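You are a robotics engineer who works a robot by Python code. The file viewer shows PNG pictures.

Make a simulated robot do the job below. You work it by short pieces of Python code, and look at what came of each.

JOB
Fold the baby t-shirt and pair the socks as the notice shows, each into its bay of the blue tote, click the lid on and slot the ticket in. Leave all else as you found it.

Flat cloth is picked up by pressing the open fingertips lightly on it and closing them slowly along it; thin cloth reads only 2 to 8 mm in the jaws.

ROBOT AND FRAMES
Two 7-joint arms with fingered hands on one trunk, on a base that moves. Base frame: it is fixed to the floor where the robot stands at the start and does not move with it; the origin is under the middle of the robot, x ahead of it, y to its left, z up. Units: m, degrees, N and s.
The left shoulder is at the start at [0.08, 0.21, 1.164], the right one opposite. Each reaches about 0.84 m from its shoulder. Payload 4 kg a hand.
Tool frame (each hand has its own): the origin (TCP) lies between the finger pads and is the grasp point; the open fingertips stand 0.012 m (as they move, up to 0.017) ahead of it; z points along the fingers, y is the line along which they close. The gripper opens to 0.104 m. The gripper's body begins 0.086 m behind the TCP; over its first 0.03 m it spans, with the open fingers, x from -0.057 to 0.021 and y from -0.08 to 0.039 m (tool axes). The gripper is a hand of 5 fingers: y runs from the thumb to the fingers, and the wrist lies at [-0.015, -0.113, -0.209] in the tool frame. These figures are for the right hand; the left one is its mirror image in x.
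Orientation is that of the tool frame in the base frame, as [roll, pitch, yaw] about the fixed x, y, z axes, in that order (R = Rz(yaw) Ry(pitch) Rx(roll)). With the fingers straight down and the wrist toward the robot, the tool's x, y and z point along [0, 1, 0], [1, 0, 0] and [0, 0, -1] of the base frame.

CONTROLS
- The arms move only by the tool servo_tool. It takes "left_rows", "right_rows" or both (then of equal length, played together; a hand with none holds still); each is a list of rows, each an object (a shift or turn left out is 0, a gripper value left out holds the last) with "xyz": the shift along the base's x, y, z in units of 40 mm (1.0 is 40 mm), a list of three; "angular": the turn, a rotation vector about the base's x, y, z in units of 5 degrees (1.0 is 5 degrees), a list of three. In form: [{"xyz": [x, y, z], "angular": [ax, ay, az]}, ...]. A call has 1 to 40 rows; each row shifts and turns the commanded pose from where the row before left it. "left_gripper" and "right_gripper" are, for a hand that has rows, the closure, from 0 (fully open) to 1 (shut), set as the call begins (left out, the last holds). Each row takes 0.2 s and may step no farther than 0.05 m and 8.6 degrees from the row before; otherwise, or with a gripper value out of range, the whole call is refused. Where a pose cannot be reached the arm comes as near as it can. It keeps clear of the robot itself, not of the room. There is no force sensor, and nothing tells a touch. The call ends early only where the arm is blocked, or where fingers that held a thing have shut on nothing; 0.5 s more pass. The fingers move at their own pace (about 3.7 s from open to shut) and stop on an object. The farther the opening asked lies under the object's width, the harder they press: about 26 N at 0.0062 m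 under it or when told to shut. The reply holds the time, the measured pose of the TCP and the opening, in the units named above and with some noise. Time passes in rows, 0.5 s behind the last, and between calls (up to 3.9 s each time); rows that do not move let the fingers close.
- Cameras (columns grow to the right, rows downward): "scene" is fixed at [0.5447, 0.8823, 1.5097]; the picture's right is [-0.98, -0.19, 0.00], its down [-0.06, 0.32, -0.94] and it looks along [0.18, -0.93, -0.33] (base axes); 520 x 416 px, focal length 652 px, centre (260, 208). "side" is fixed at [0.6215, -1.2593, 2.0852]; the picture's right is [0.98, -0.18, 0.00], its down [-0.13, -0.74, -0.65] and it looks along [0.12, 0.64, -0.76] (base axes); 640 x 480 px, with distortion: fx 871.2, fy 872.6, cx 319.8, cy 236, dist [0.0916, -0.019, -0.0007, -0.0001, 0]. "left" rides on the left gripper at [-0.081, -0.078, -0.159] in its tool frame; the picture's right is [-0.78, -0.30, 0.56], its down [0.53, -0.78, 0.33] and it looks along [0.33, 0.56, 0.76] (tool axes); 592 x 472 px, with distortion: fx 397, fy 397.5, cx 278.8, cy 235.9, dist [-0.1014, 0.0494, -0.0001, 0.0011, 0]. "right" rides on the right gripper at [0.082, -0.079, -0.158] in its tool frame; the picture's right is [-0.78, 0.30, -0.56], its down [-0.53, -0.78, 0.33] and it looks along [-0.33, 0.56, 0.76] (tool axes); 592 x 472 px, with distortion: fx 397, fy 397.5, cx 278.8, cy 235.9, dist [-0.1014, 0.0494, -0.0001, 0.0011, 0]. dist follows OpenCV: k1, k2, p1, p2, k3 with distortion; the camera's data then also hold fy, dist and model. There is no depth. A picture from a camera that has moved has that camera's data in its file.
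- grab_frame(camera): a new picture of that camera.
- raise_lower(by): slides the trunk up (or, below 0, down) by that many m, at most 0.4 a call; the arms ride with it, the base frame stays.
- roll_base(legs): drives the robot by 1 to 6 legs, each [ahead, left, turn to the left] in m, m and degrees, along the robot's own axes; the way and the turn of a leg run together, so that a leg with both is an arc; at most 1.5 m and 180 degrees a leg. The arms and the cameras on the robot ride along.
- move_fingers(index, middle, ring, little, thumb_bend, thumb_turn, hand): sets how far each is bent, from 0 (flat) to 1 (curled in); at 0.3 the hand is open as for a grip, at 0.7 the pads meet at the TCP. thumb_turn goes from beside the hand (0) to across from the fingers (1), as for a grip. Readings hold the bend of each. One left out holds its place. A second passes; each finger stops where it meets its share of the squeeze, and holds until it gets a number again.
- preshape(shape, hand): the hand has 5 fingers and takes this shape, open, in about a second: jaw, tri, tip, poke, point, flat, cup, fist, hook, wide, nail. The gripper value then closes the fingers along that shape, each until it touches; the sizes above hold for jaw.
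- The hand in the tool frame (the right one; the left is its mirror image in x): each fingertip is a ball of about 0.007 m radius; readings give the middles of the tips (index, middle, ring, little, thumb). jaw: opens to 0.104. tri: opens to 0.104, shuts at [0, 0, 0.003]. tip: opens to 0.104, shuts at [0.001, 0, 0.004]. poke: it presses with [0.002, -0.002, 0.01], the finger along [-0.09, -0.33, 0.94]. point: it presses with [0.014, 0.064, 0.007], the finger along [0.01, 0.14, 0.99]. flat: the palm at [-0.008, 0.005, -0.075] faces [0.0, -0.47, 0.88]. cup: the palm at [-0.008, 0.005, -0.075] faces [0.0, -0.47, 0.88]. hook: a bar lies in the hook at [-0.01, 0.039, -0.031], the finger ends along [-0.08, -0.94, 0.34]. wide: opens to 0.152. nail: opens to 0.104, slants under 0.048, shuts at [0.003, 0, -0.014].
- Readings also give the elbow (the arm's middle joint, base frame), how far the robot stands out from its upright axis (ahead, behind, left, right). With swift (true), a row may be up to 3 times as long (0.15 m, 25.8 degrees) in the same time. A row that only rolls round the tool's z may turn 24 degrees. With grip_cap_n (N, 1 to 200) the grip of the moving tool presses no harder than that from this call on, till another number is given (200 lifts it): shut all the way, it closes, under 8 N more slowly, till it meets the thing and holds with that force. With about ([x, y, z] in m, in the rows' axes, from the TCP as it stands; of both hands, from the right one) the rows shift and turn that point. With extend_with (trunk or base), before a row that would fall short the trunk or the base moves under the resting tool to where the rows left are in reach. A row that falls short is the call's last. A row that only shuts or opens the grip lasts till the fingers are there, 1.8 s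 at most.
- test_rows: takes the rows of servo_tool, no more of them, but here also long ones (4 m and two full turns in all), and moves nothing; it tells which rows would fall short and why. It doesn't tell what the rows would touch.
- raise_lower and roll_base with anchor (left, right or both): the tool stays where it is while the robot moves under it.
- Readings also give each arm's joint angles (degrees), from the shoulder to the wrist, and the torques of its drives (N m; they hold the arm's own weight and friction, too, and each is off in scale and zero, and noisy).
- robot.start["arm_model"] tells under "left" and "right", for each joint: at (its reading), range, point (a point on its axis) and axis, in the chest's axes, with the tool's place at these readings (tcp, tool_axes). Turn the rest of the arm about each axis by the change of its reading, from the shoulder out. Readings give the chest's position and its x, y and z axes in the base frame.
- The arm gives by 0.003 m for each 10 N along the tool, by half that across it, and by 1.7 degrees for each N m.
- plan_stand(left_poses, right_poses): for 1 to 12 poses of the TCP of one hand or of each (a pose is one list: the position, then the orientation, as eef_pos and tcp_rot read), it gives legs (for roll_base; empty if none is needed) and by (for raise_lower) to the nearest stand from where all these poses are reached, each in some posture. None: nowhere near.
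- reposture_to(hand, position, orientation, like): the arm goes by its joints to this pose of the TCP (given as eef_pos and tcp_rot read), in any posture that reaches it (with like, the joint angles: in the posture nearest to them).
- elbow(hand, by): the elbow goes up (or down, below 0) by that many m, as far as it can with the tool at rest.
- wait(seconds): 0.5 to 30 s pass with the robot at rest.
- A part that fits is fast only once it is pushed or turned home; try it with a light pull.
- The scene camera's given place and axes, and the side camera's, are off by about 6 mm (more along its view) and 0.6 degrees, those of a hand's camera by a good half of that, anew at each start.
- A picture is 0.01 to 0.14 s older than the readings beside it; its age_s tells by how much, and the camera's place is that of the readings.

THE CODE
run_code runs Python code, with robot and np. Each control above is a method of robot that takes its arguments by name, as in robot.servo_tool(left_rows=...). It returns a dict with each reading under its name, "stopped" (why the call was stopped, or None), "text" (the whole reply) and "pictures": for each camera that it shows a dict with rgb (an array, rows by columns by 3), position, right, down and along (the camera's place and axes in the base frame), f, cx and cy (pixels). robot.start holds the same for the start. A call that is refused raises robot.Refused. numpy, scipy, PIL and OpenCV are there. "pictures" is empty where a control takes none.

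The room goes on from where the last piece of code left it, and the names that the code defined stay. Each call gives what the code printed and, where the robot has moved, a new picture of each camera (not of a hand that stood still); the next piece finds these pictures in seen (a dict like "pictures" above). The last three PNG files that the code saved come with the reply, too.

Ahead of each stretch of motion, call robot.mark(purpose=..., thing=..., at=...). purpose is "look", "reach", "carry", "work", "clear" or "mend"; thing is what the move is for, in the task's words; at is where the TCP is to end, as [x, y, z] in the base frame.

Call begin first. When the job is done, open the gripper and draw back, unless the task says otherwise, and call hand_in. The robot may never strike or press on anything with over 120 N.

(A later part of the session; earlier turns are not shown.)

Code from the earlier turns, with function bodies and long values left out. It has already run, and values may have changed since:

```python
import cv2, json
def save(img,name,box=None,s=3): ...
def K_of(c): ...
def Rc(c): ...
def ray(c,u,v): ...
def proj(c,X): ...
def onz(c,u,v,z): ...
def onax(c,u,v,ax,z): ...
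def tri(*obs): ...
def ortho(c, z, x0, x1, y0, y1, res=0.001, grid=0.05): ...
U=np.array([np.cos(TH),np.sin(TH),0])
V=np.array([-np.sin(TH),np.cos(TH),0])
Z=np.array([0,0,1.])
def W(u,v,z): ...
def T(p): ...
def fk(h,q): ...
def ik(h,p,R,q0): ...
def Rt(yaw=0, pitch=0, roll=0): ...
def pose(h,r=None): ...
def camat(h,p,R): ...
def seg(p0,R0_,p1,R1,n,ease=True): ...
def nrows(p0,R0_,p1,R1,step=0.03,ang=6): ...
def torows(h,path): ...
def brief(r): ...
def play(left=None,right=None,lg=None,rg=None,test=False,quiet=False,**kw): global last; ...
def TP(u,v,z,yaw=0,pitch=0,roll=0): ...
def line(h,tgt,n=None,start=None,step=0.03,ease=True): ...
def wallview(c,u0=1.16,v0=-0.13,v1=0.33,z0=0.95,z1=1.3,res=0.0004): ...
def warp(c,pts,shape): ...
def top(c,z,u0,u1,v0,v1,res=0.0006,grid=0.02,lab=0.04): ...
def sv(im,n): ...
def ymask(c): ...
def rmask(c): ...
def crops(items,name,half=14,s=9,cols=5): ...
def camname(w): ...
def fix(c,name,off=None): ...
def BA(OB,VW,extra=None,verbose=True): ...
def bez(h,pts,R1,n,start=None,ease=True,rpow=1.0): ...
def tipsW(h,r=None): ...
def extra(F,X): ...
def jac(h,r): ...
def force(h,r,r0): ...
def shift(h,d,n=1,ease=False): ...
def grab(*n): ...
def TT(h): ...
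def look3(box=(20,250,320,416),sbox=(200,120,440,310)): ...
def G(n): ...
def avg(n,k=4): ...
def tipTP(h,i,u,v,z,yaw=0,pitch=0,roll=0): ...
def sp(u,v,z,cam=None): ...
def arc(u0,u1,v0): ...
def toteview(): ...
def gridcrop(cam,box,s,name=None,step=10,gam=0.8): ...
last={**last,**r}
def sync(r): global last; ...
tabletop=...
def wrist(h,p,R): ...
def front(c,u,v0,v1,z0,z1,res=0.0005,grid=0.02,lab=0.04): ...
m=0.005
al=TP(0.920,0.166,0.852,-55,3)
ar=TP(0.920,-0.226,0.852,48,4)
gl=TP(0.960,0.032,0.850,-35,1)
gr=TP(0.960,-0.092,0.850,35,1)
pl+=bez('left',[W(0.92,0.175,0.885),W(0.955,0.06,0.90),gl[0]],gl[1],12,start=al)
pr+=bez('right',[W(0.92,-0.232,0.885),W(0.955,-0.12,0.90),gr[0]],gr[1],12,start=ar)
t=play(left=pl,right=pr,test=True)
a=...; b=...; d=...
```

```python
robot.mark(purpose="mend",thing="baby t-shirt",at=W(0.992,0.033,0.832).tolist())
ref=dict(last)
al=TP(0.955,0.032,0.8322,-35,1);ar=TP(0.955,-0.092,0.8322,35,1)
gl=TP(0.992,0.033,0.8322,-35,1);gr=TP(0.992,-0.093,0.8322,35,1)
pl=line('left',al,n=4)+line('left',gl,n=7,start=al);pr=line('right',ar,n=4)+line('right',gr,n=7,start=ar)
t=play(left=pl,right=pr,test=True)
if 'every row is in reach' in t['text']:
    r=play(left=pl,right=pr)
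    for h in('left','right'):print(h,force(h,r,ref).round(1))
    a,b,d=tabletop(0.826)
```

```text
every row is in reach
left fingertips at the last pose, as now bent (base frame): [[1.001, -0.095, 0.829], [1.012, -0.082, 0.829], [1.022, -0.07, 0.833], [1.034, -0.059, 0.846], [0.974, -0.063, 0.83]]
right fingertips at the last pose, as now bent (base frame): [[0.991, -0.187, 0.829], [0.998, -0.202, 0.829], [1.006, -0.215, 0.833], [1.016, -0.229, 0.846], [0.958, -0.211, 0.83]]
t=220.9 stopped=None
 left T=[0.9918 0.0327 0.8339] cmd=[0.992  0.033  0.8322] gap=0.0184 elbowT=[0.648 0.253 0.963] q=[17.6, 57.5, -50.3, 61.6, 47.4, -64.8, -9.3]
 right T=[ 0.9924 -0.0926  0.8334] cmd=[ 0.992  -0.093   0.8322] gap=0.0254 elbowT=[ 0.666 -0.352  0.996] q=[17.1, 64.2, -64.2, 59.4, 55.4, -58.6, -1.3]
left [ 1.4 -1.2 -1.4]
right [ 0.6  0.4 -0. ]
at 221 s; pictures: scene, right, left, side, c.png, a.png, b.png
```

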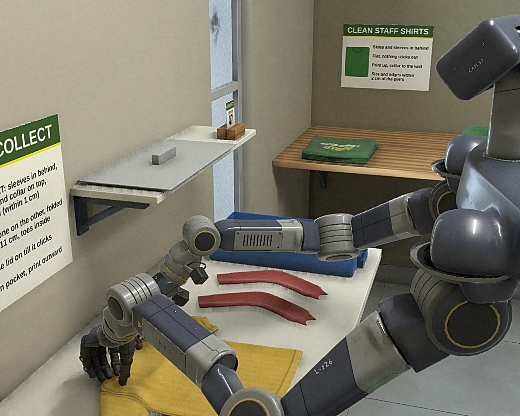

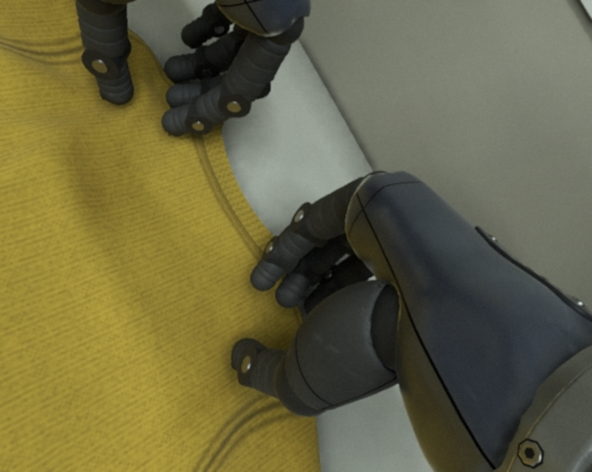

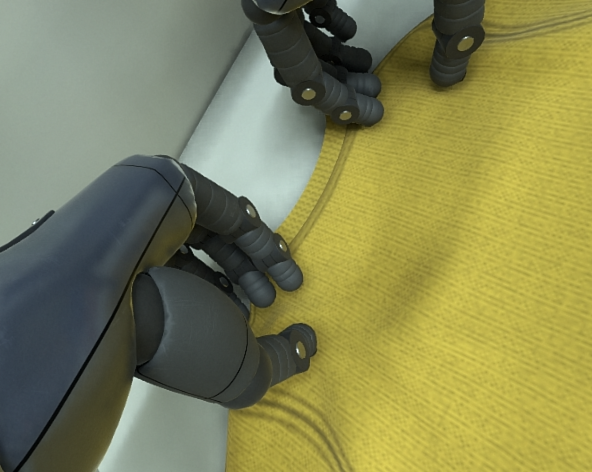

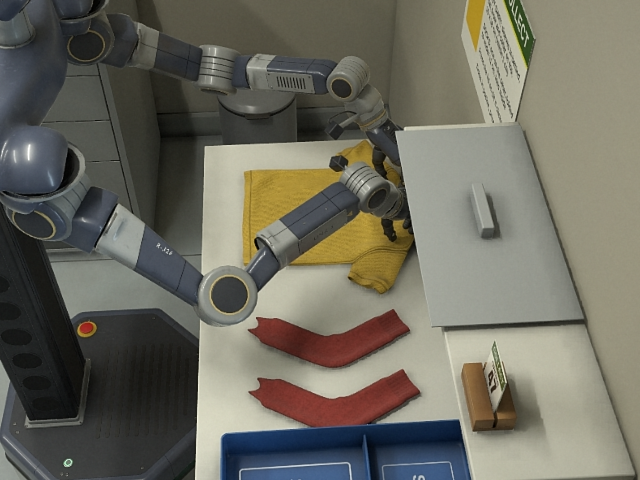

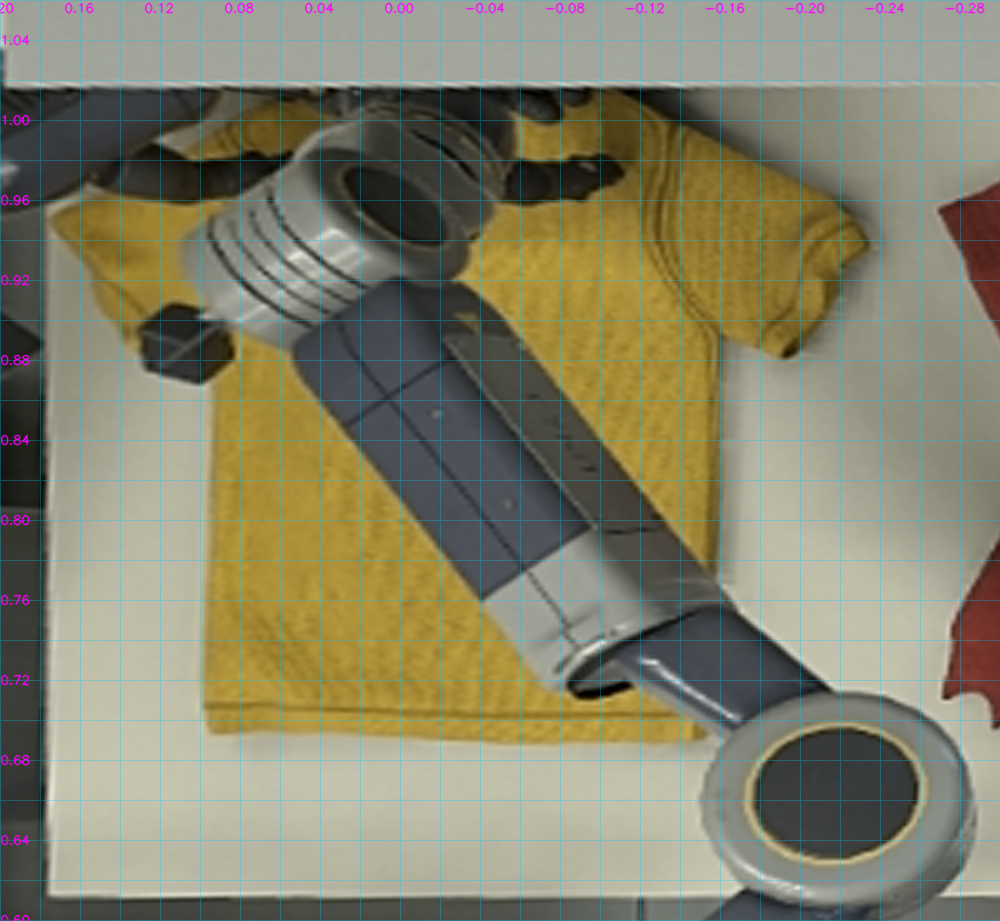

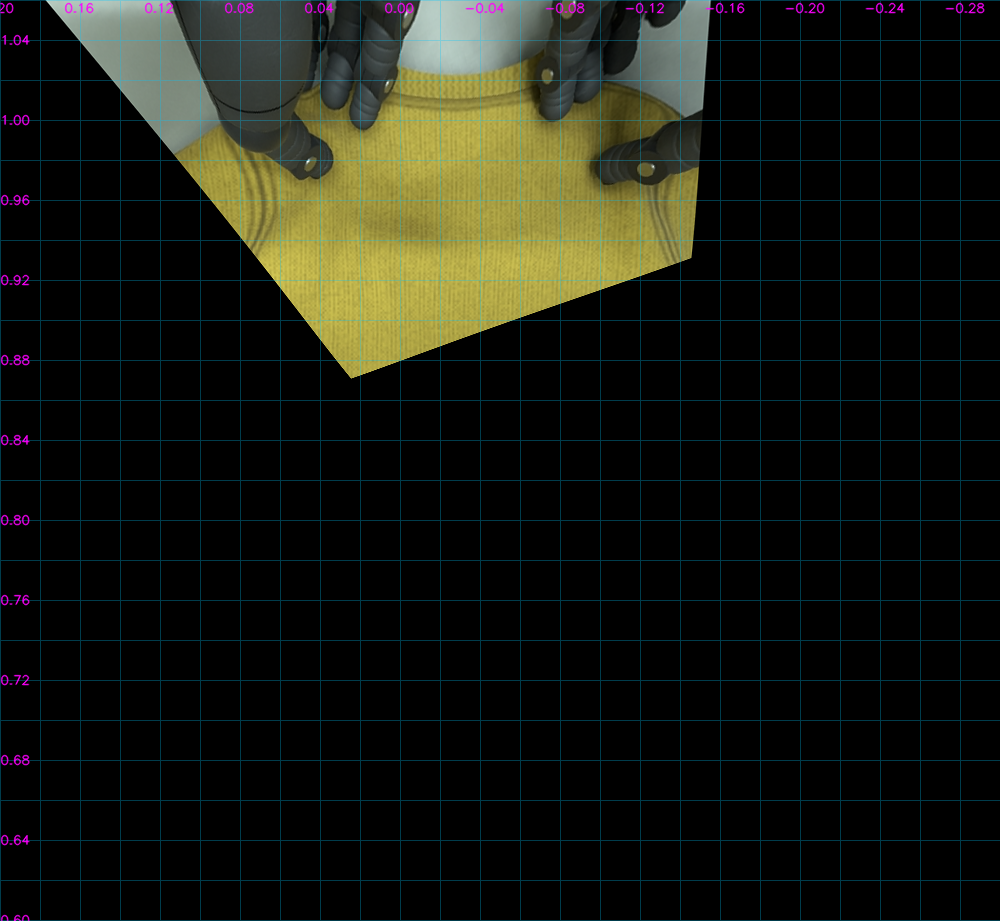

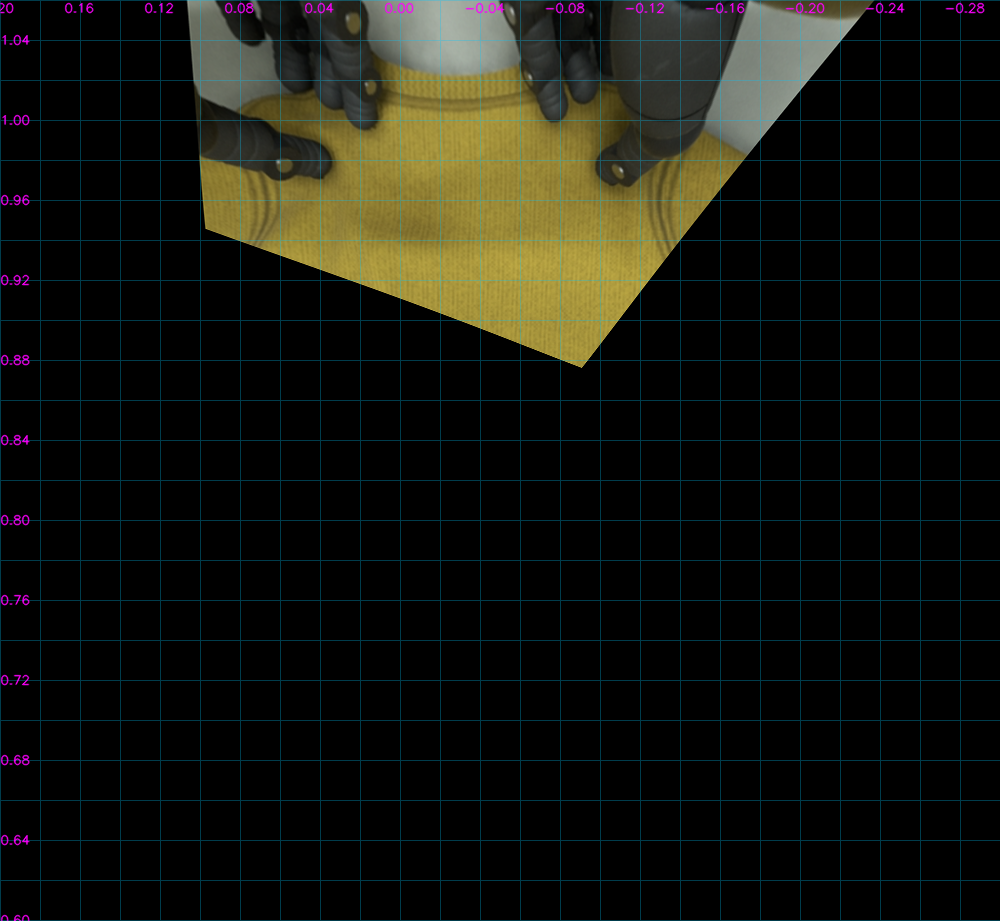

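```python
gl=TP(0.932,0.142,0.858,-90,1);gr=TP(0.712,0.083,0.858,90,1)
robot.mark(purpose="reach",thing="baby t-shirt",at=gl[0].tolist())
pl=shift('left',(0,0,0.018),2);pr=shift('right',(0,0,0.018),2)
pl+=bez('left',[W(0.985,0.045,0.89),W(0.935,0.135,0.89),gl[0]],gl[1],15,start=pl[-1])
pr+=bez('right',[W(0.97,-0.10,0.90),W(0.75,-0.06,0.91),W(0.712,0.07,0.89),gr[0]],gr[1],15,start=pr[-1])
t=play(left=pl,right=pr,test=True)
if 'every row is in reach' in t['text']:
    r=play(left=pl[:2],right=pr[:2],quiet=True)
    r=play(left=pl[2:],right=pr[2:],lg=0.69,rg=0.72)
    a,b,d=tabletop(0.826)
    print(T(tipsW('left')).round(3),T(tipsW('right')).round(3))
```

```text
every row is in reach
left fingertips at the last pose, as now bent (base frame): [[0.934, 0.023, 0.855], [0.951, 0.021, 0.856], [0.967, 0.024, 0.859], [0.983, 0.021, 0.871], [0.943, 0.054, 0.856]]
right fingertips at the last pose, as now bent (base frame): [[0.713, 0.025, 0.855], [0.73, 0.022, 0.855], [0.746, 0.021, 0.859], [0.762, 0.021, 0.871], [0.715, -0.016, 0.855]]
t=225.1 stopped=None
 left T=[0.9316 0.142  0.8593] cmd=[0.932 0.142 0.858] gap=0.034 elbowT=[0.653 0.294 0.999] q=[25.9, 65.9, -43.8, 45.2, 78.4, -95.4, -80.3]
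 right T=[0.7117 0.0837 0.859 ] cmd=[0.712 0.083 0.858] gap=0.0292 elbowT=[ 0.665 -0.315  0.975] q=[9.0, 58.9, -73.3, 92.9, 68.6, -69.0, -15.9]
[[0.926 0.119 0.856]
 [0.942 0.119 0.856]
 [0.958 0.118 0.86 ]
 [0.975 0.116 0.872]
 [0.931 0.166 0.856]] [[0.706 0.106 0.855]
 [0.722 0.106 0.856]
 [0.738 0.106 0.86 ]
 [0.755 0.108 0.871]
 [0.711 0.061 0.856]]
at 225 s; pictures: scene, right, left, side, c.png, a.png, b.png
```

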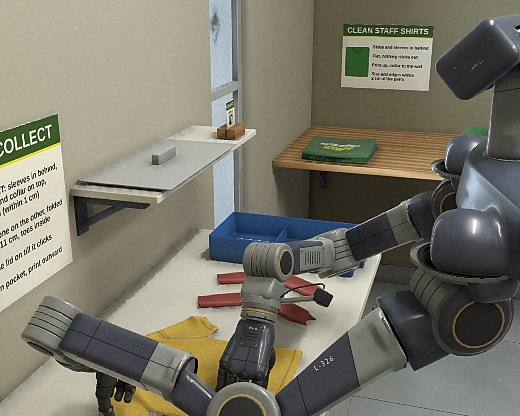

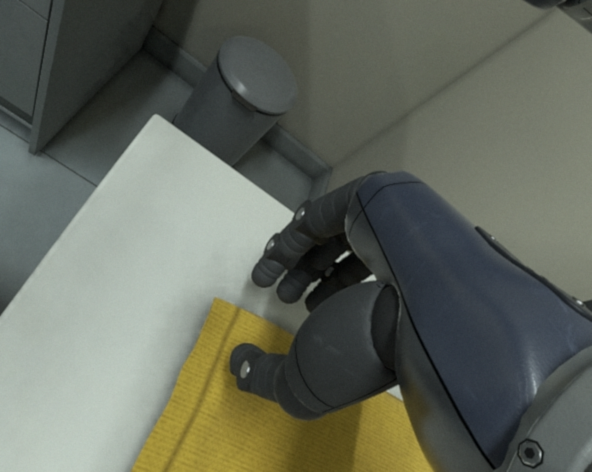

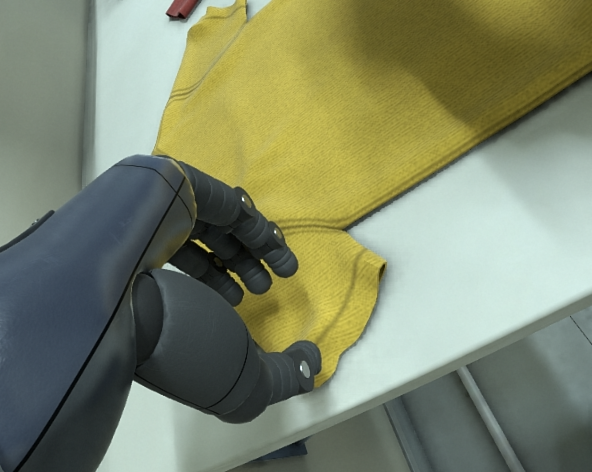

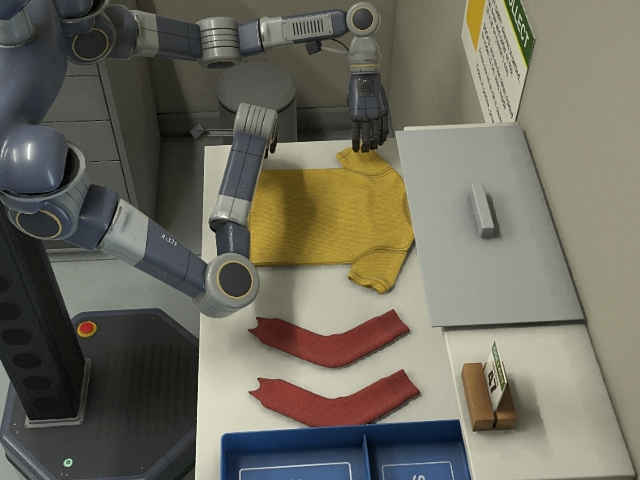

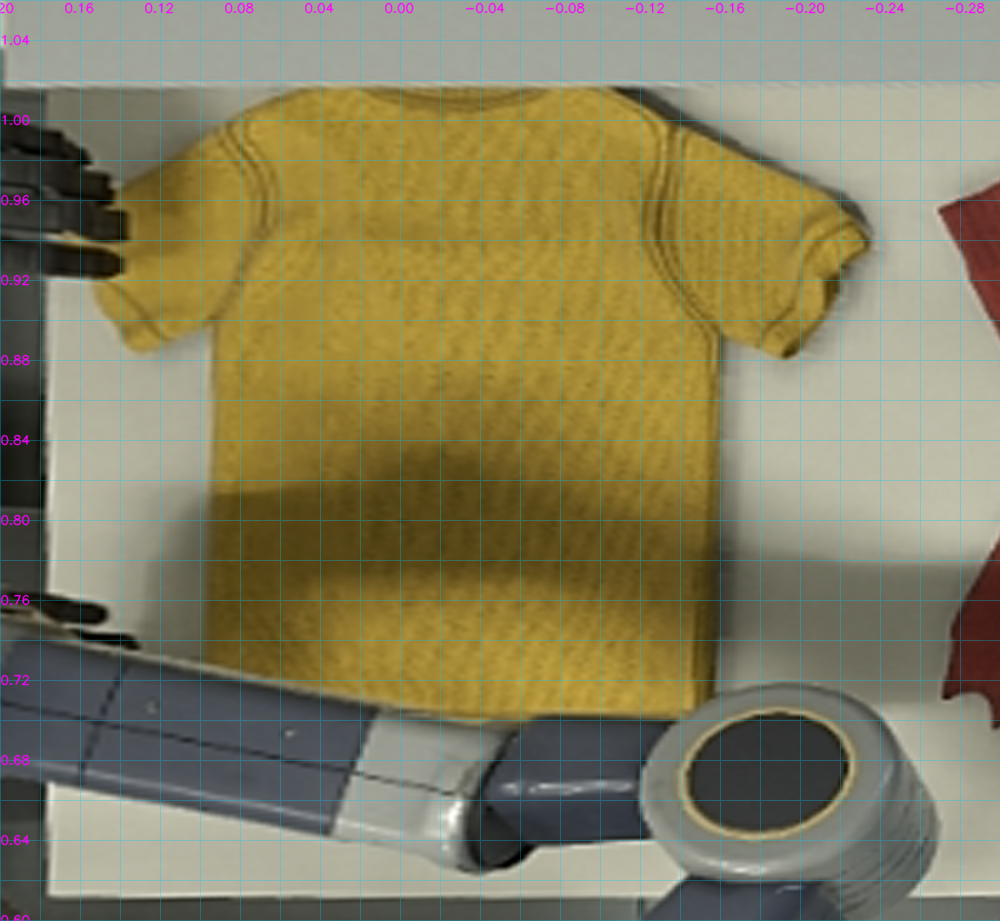

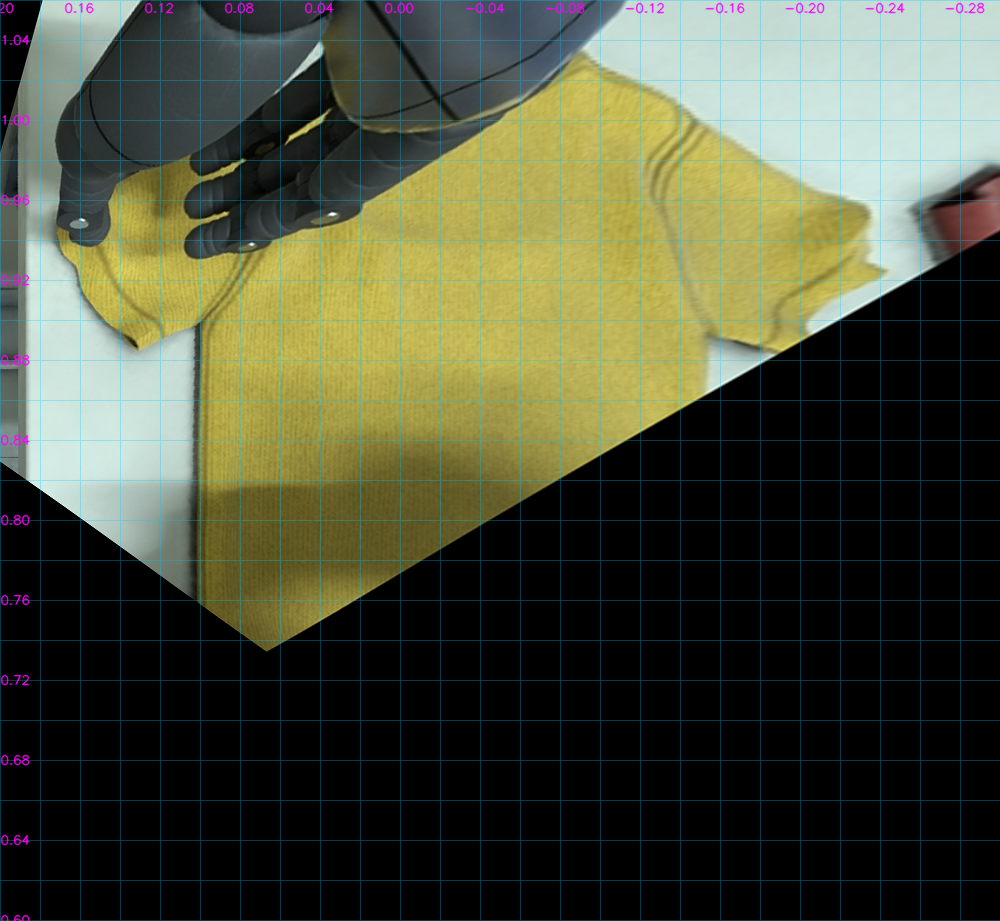

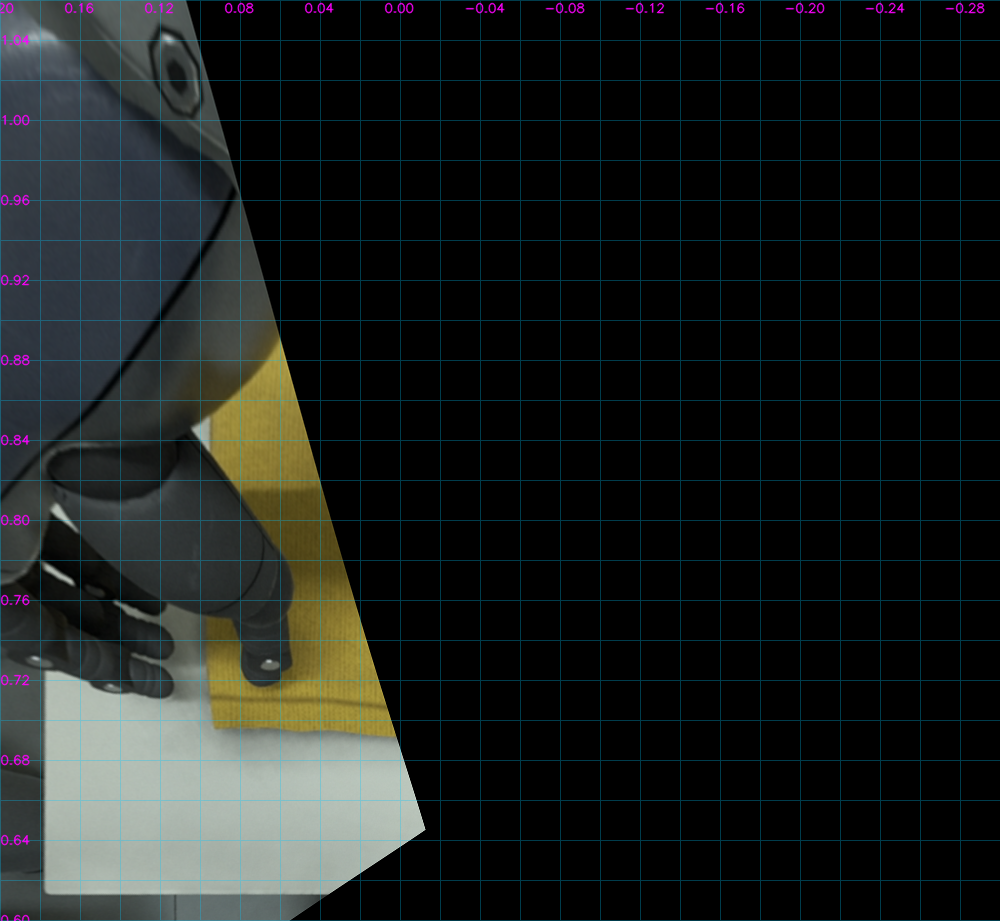

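```python
robot.mark(purpose="reach",thing="baby t-shirt",at=W(0.935,0.135,0.830).tolist())
ref=dict(last)
r=play(left=line('left',TP(0.935,0.142,0.830,-90,1),n=5),right=line('right',TP(0.714,0.081,0.830,90,1),n=5))
for h in('left','right'):print(h,force(h,r,ref).round(1))
pl=shift('left',(0,-0.008,0),3);pr=shift('right',(0,-0.008,0),3)
r=play(left=pl+[pl[-1]]*4,right=pr+[pr[-1]]*4,lg=1,rg=1)
gl=TP(0.935,-0.030,0.853,-90,18);gr=TP(0.714,0.030,0.850,90,-12)
pl=bez('left',[W(0.935,0.128,0.885),W(0.935,0.06,0.925),W(0.935,-0.015,0.90),gl[0]],gl[1],16)
pr=bez('right',[W(0.714,0.072,0.852),W(0.714,0.055,0.862),gr[0]],gr[1],16)
t=play(left=pl,right=pr,test=True)
if 'every row is in reach' in t['text']:
    robot.mark(purpose="work",thing="baby t-shirt",at=gl[0].tolist())
    r=play(left=pl,right=pr)
    a,b,d=tabletop(0.83)
```

```text
t=226.6 stopped=None
 left T=[0.9342 0.1421 0.8328] cmd=[0.935 0.142 0.83 ] gap=0.034 elbowT=[0.651 0.292 0.995] q=[25.5, 64.8, -45.9, 42.0, 79.1, -92.3, -83.5]
 right T=[0.7141 0.0816 0.8339] cmd=[0.714 0.081 0.83 ] gap=0.0297 elbowT=[ 0.657 -0.319  0.966] q=[10.2, 56.7, -76.0, 91.3, 67.5, -65.9, -18.3]
left [-0.5  0.3  1.5]
right [-1.  -3.2  6.3]
t=228.5 stopped=None
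 left T=[0.9344 0.1327 0.8337] cmd=[0.935 0.134 0.83 ] gap=0.0 elbowT=[0.652 0.288 0.994] q=[24.7, 64.6, -45.8, 42.5, 78.9, -91.9, -82.5]
 right T=[0.714  0.0733 0.834 ] cmd=[0.714 0.073 0.83 ] gap=0.0 elbowT=[ 0.654 -0.326  0.964] q=[11.9, 56.3, -76.2, 92.4, 67.7, -66.4, -19.0]
every row is in reach
left fingertips at the last pose, as now bent (base frame): [[0.921, -0.138, 0.851], [0.936, -0.139, 0.851], [0.952, -0.136, 0.854], [0.968, -0.136, 0.866], [0.928, -0.127, 0.848]]
right fingertips at the last pose, as now bent (base frame): [[0.707, -0.045, 0.846], [0.723, -0.049, 0.847], [0.741, -0.053, 0.851], [0.756, -0.049, 0.862], [0.712, -0.057, 0.85]]
t=232.3 stopped=None
 left T=[ 0.9345 -0.03    0.8547] cmd=[ 0.935 -0.03   0.853] gap=0.0 elbowT=[0.662 0.226 0.971] q=[11.4, 59.9, -38.3, 43.9, 86.0, -81.9, -76.7]
 right T=[0.7147 0.0301 0.851 ] cmd=[0.714 0.03  0.85 ] gap=0.0 elbowT=[ 0.676 -0.323  0.998] q=[10.5, 63.7, -75.9, 93.6, 69.4, -79.6, -13.3]
at 233 s; pictures: scene, right, left, side, c.png, a.png, b.png
```

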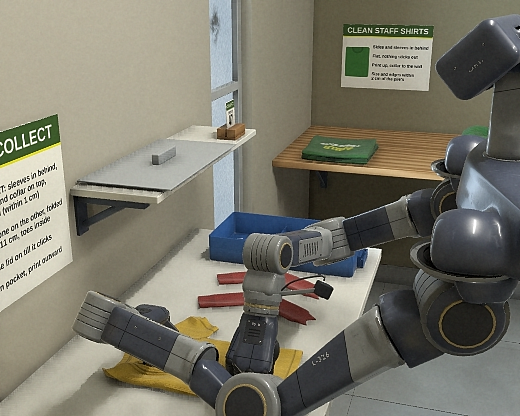

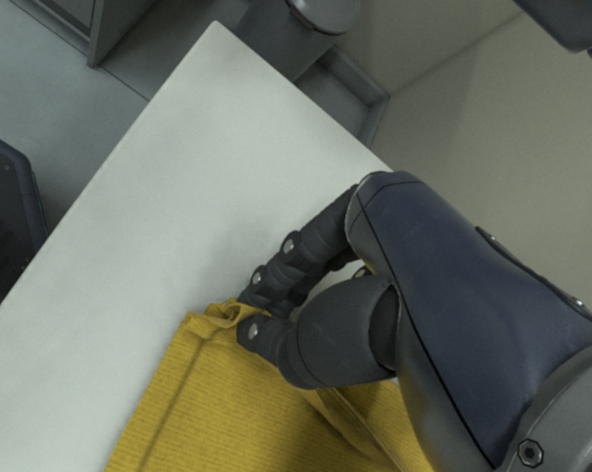

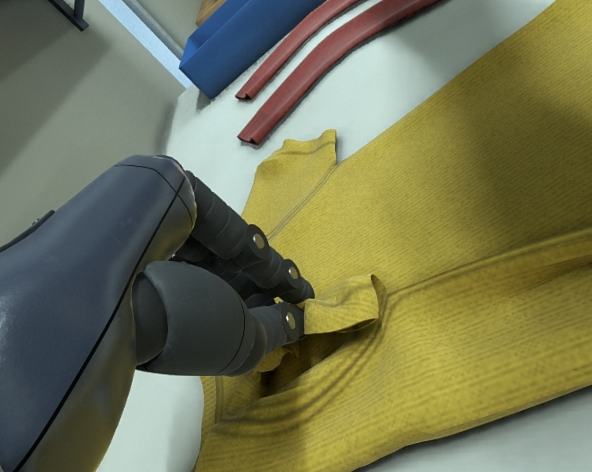

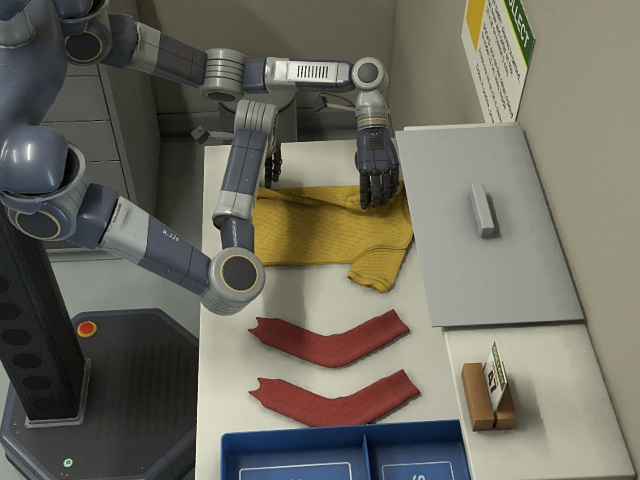

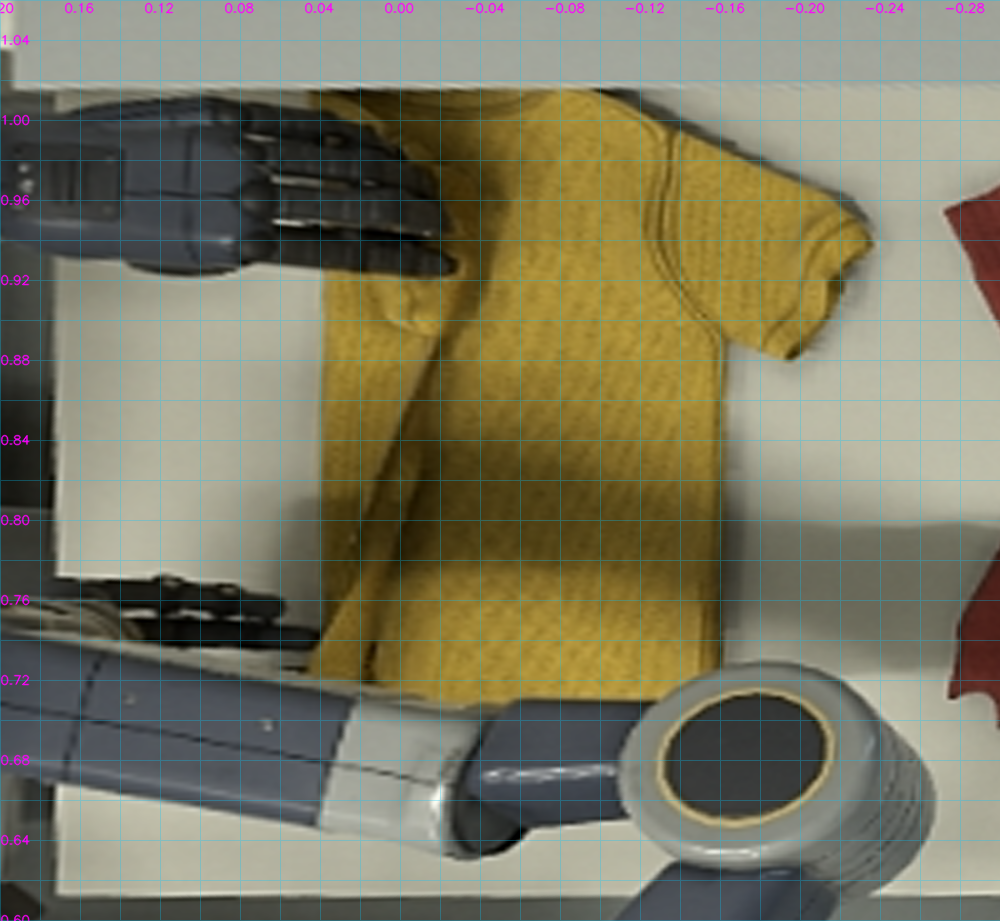

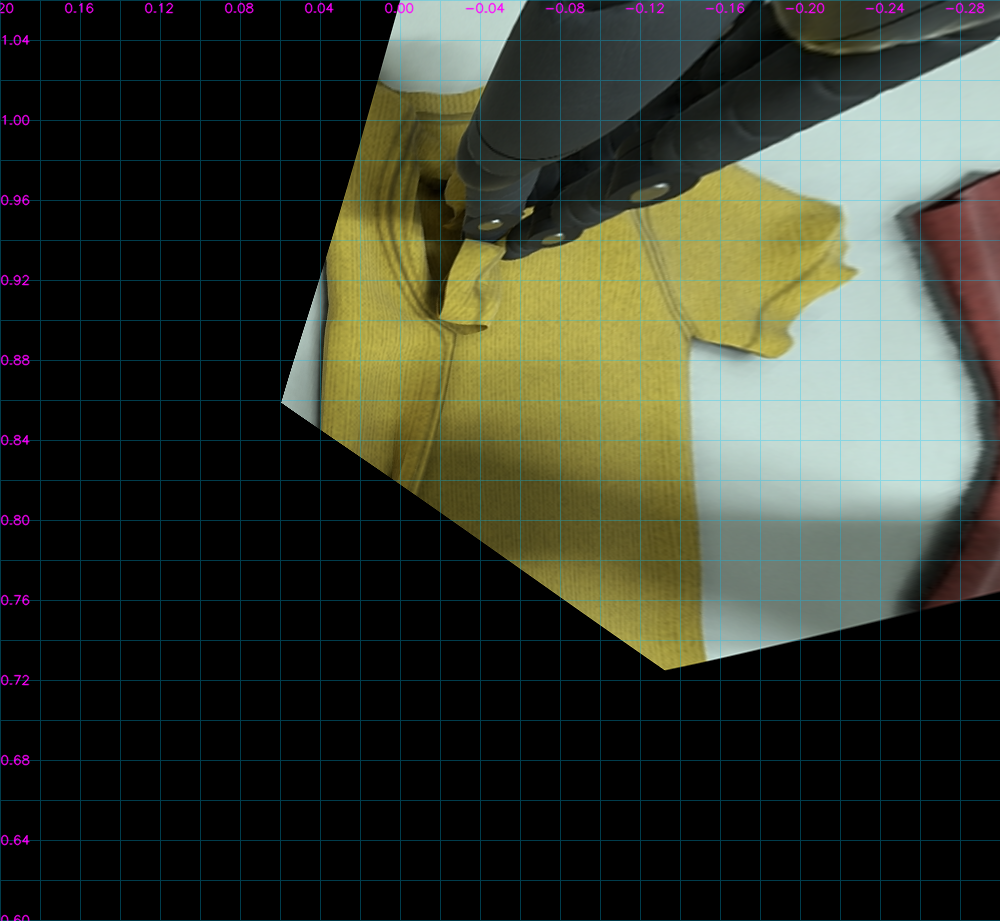

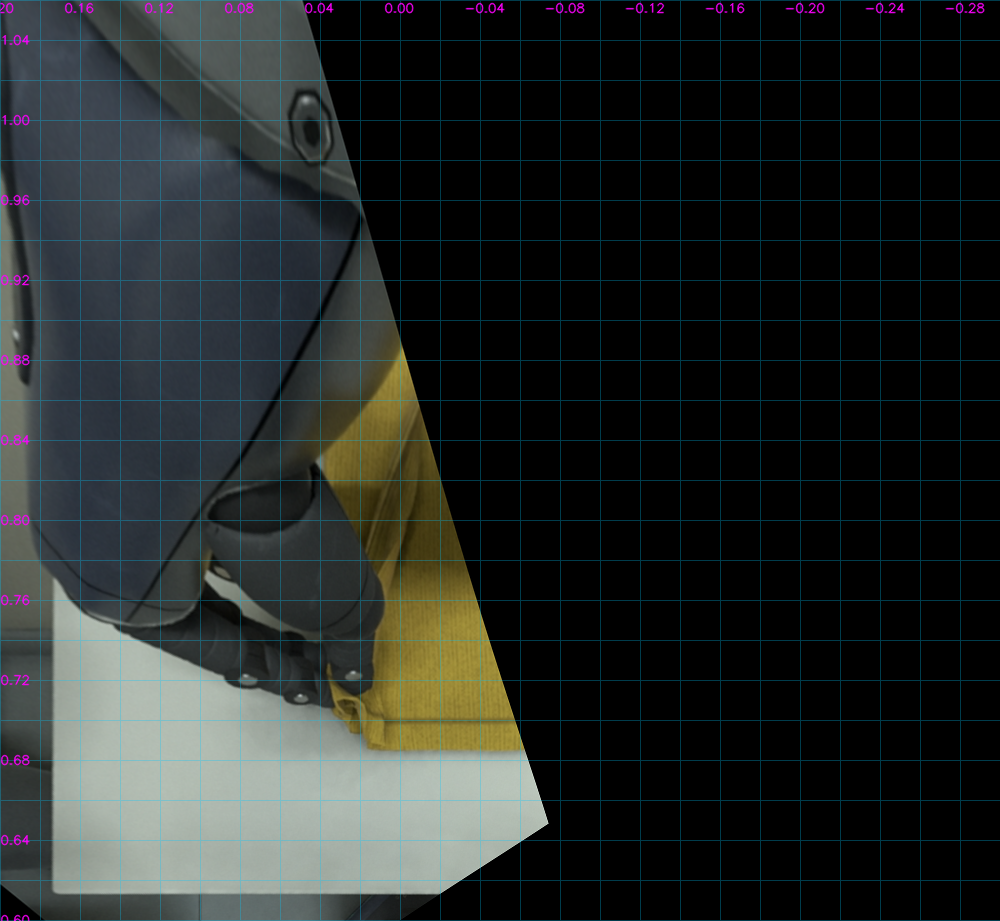

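```python
b=avg('right',5);save(b['rgb'],'a.png',(140,260,440,472),4.5)
d=avg('side',6);save(d['rgb'],'b.png',(240,160,420,230),8)
a=avg('left',4);save(a['rgb'],'c.png',(180,180,592,472),3)
```

```text
at 240 s; pictures: a.png, b.png, c.png
```

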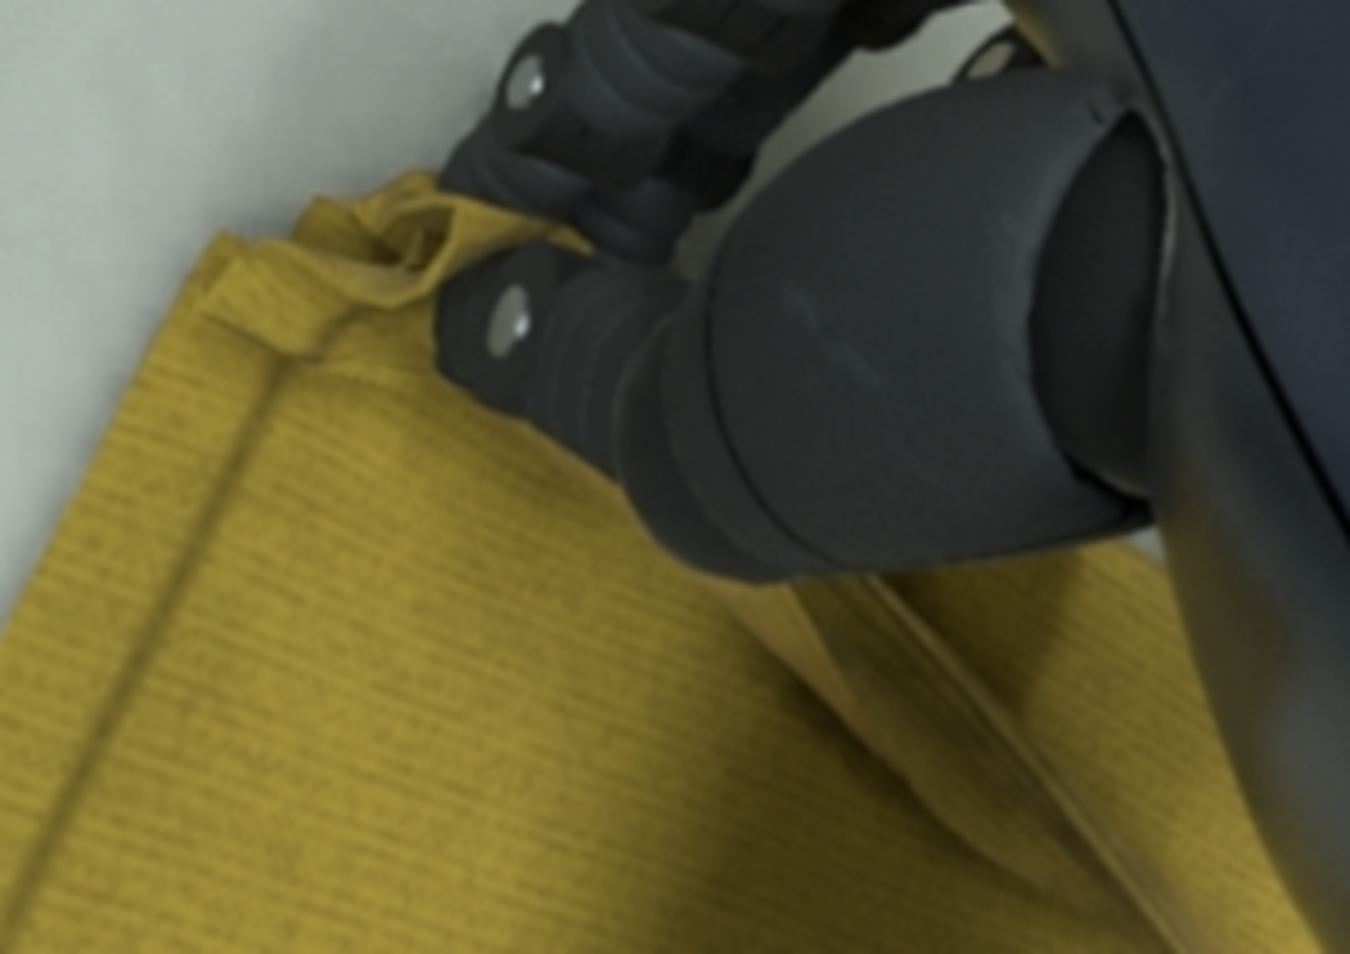

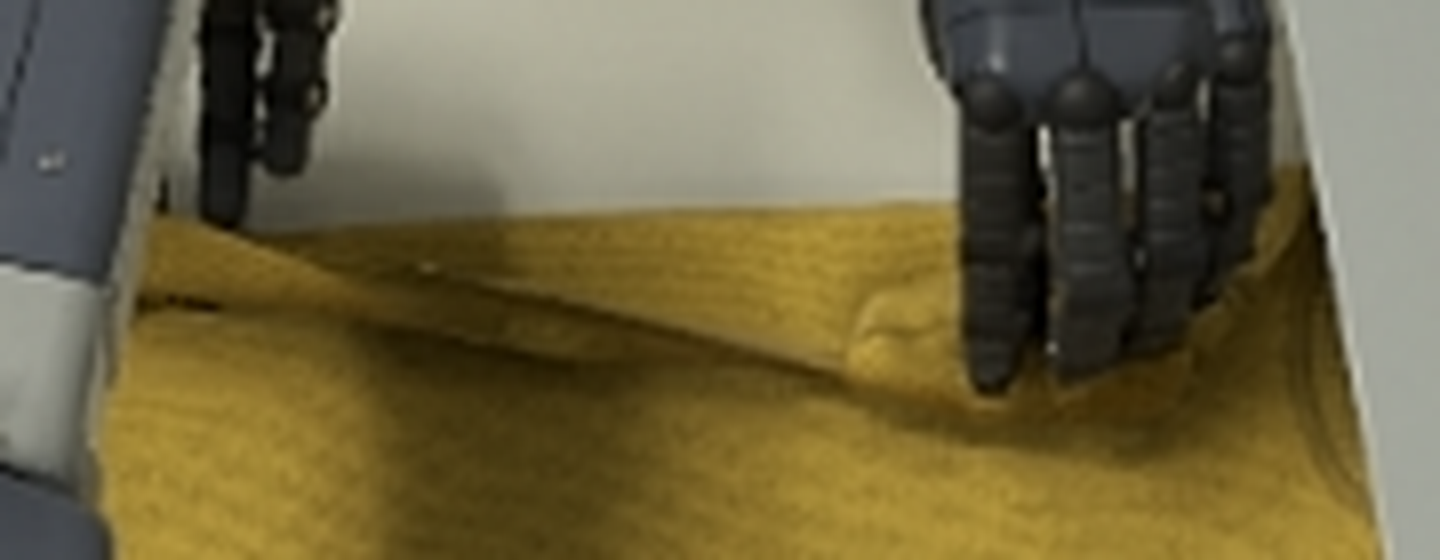

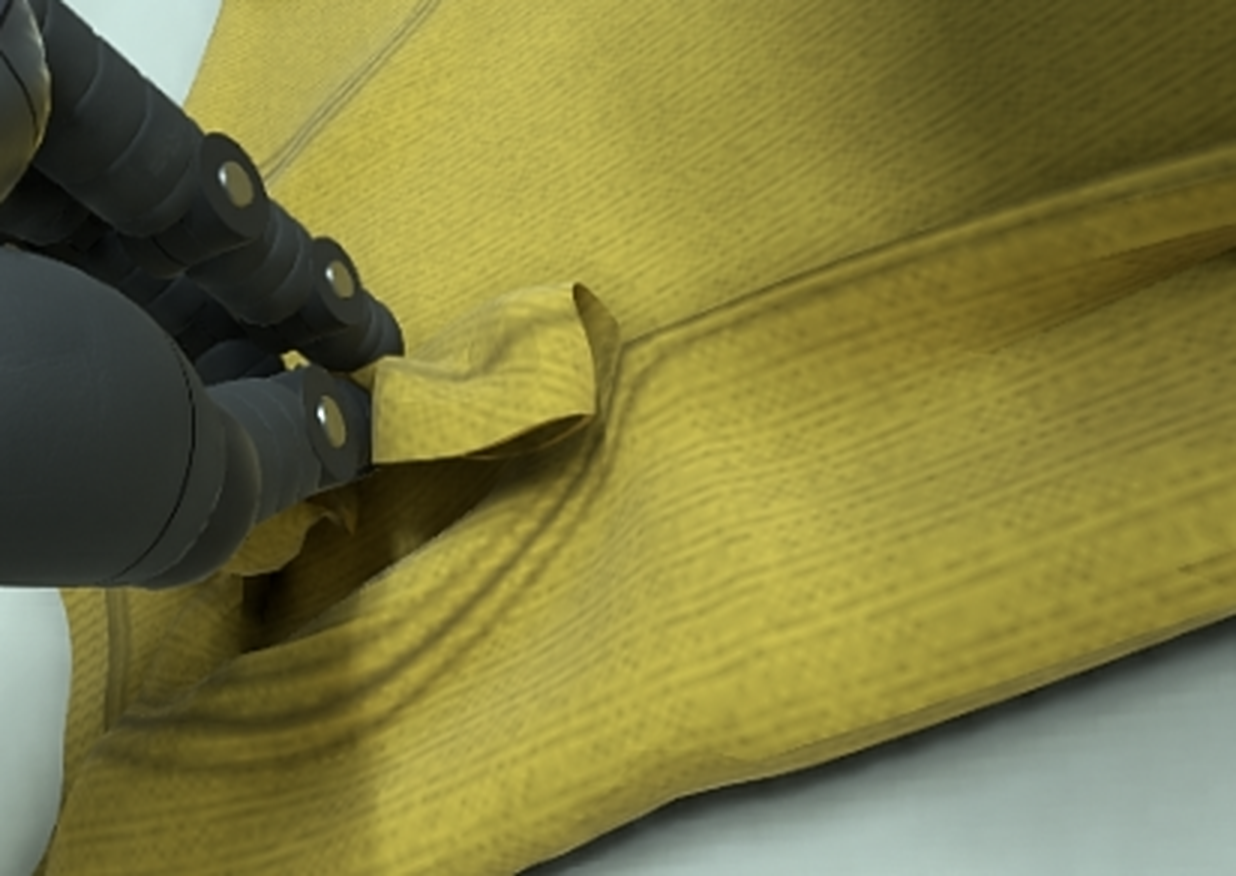

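```python
a1=TP(0.935,-0.044,0.850,-90,12);b1=TP(0.714,0.010,0.848,90,-8)
a2=TP(0.935,-0.062,0.848,-90,4);b2=TP(0.714,-0.008,0.847,90,-2)
a3=TP(0.935,-0.132,0.847,-90,0);b3=TP(0.714,-0.062,0.846,90,0)
pl=line('left',a1,n=3,ease=False);pr=line('right',b1,n=3,ease=False)
pl+=line('left',a2,n=6,start=a1,ease=False)+line('left',a3,n=8,start=a2,ease=False)
pr+=line('right',b2,n=6,start=b1,ease=False)+line('right',b3,n=8,start=b2,ease=False)
t=play(left=pl,right=pr,test=True)
if 'every row is in reach' in t['text']:
    robot.mark(purpose="work",thing="baby t-shirt",at=a3[0].tolist())
    r=play(left=pl[:3],right=pr[:3],quiet=True)
    r=play(left=pl[3:],right=pr[3:],lg=0.69,rg=0.70)
    a,b,d=tabletop(0.83)
```

```text
every row is in reach
left fingertips at the last pose, as now bent (base frame): [[0.906, -0.239, 0.843], [0.926, -0.239, 0.845], [0.941, -0.238, 0.849], [0.956, -0.241, 0.861], [0.916, -0.229, 0.845]]
right fingertips at the last pose, as now bent (base frame): [[0.697, -0.136, 0.843], [0.711, -0.138, 0.842], [0.731, -0.144, 0.847], [0.747, -0.143, 0.859], [0.701, -0.148, 0.844]]
t=248.3 stopped=None
 left T=[ 0.9349 -0.1333  0.8485] cmd=[ 0.935 -0.132  0.847] gap=0.0327 elbowT=[0.696 0.145 1.023] q=[-7.0, 70.8, -47.0, 32.9, 76.0, -75.4, -62.7]
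 right T=[ 0.7147 -0.0622  0.8473] cmd=[ 0.714 -0.062  0.846] gap=0.0316 elbowT=[ 0.59  -0.422  0.954] q=[38.9, 53.7, -78.8, 105.9, 75.5, -76.7, -31.7]
at 248 s; pictures: scene, right, left, side, c.png, a.png, b.png
```

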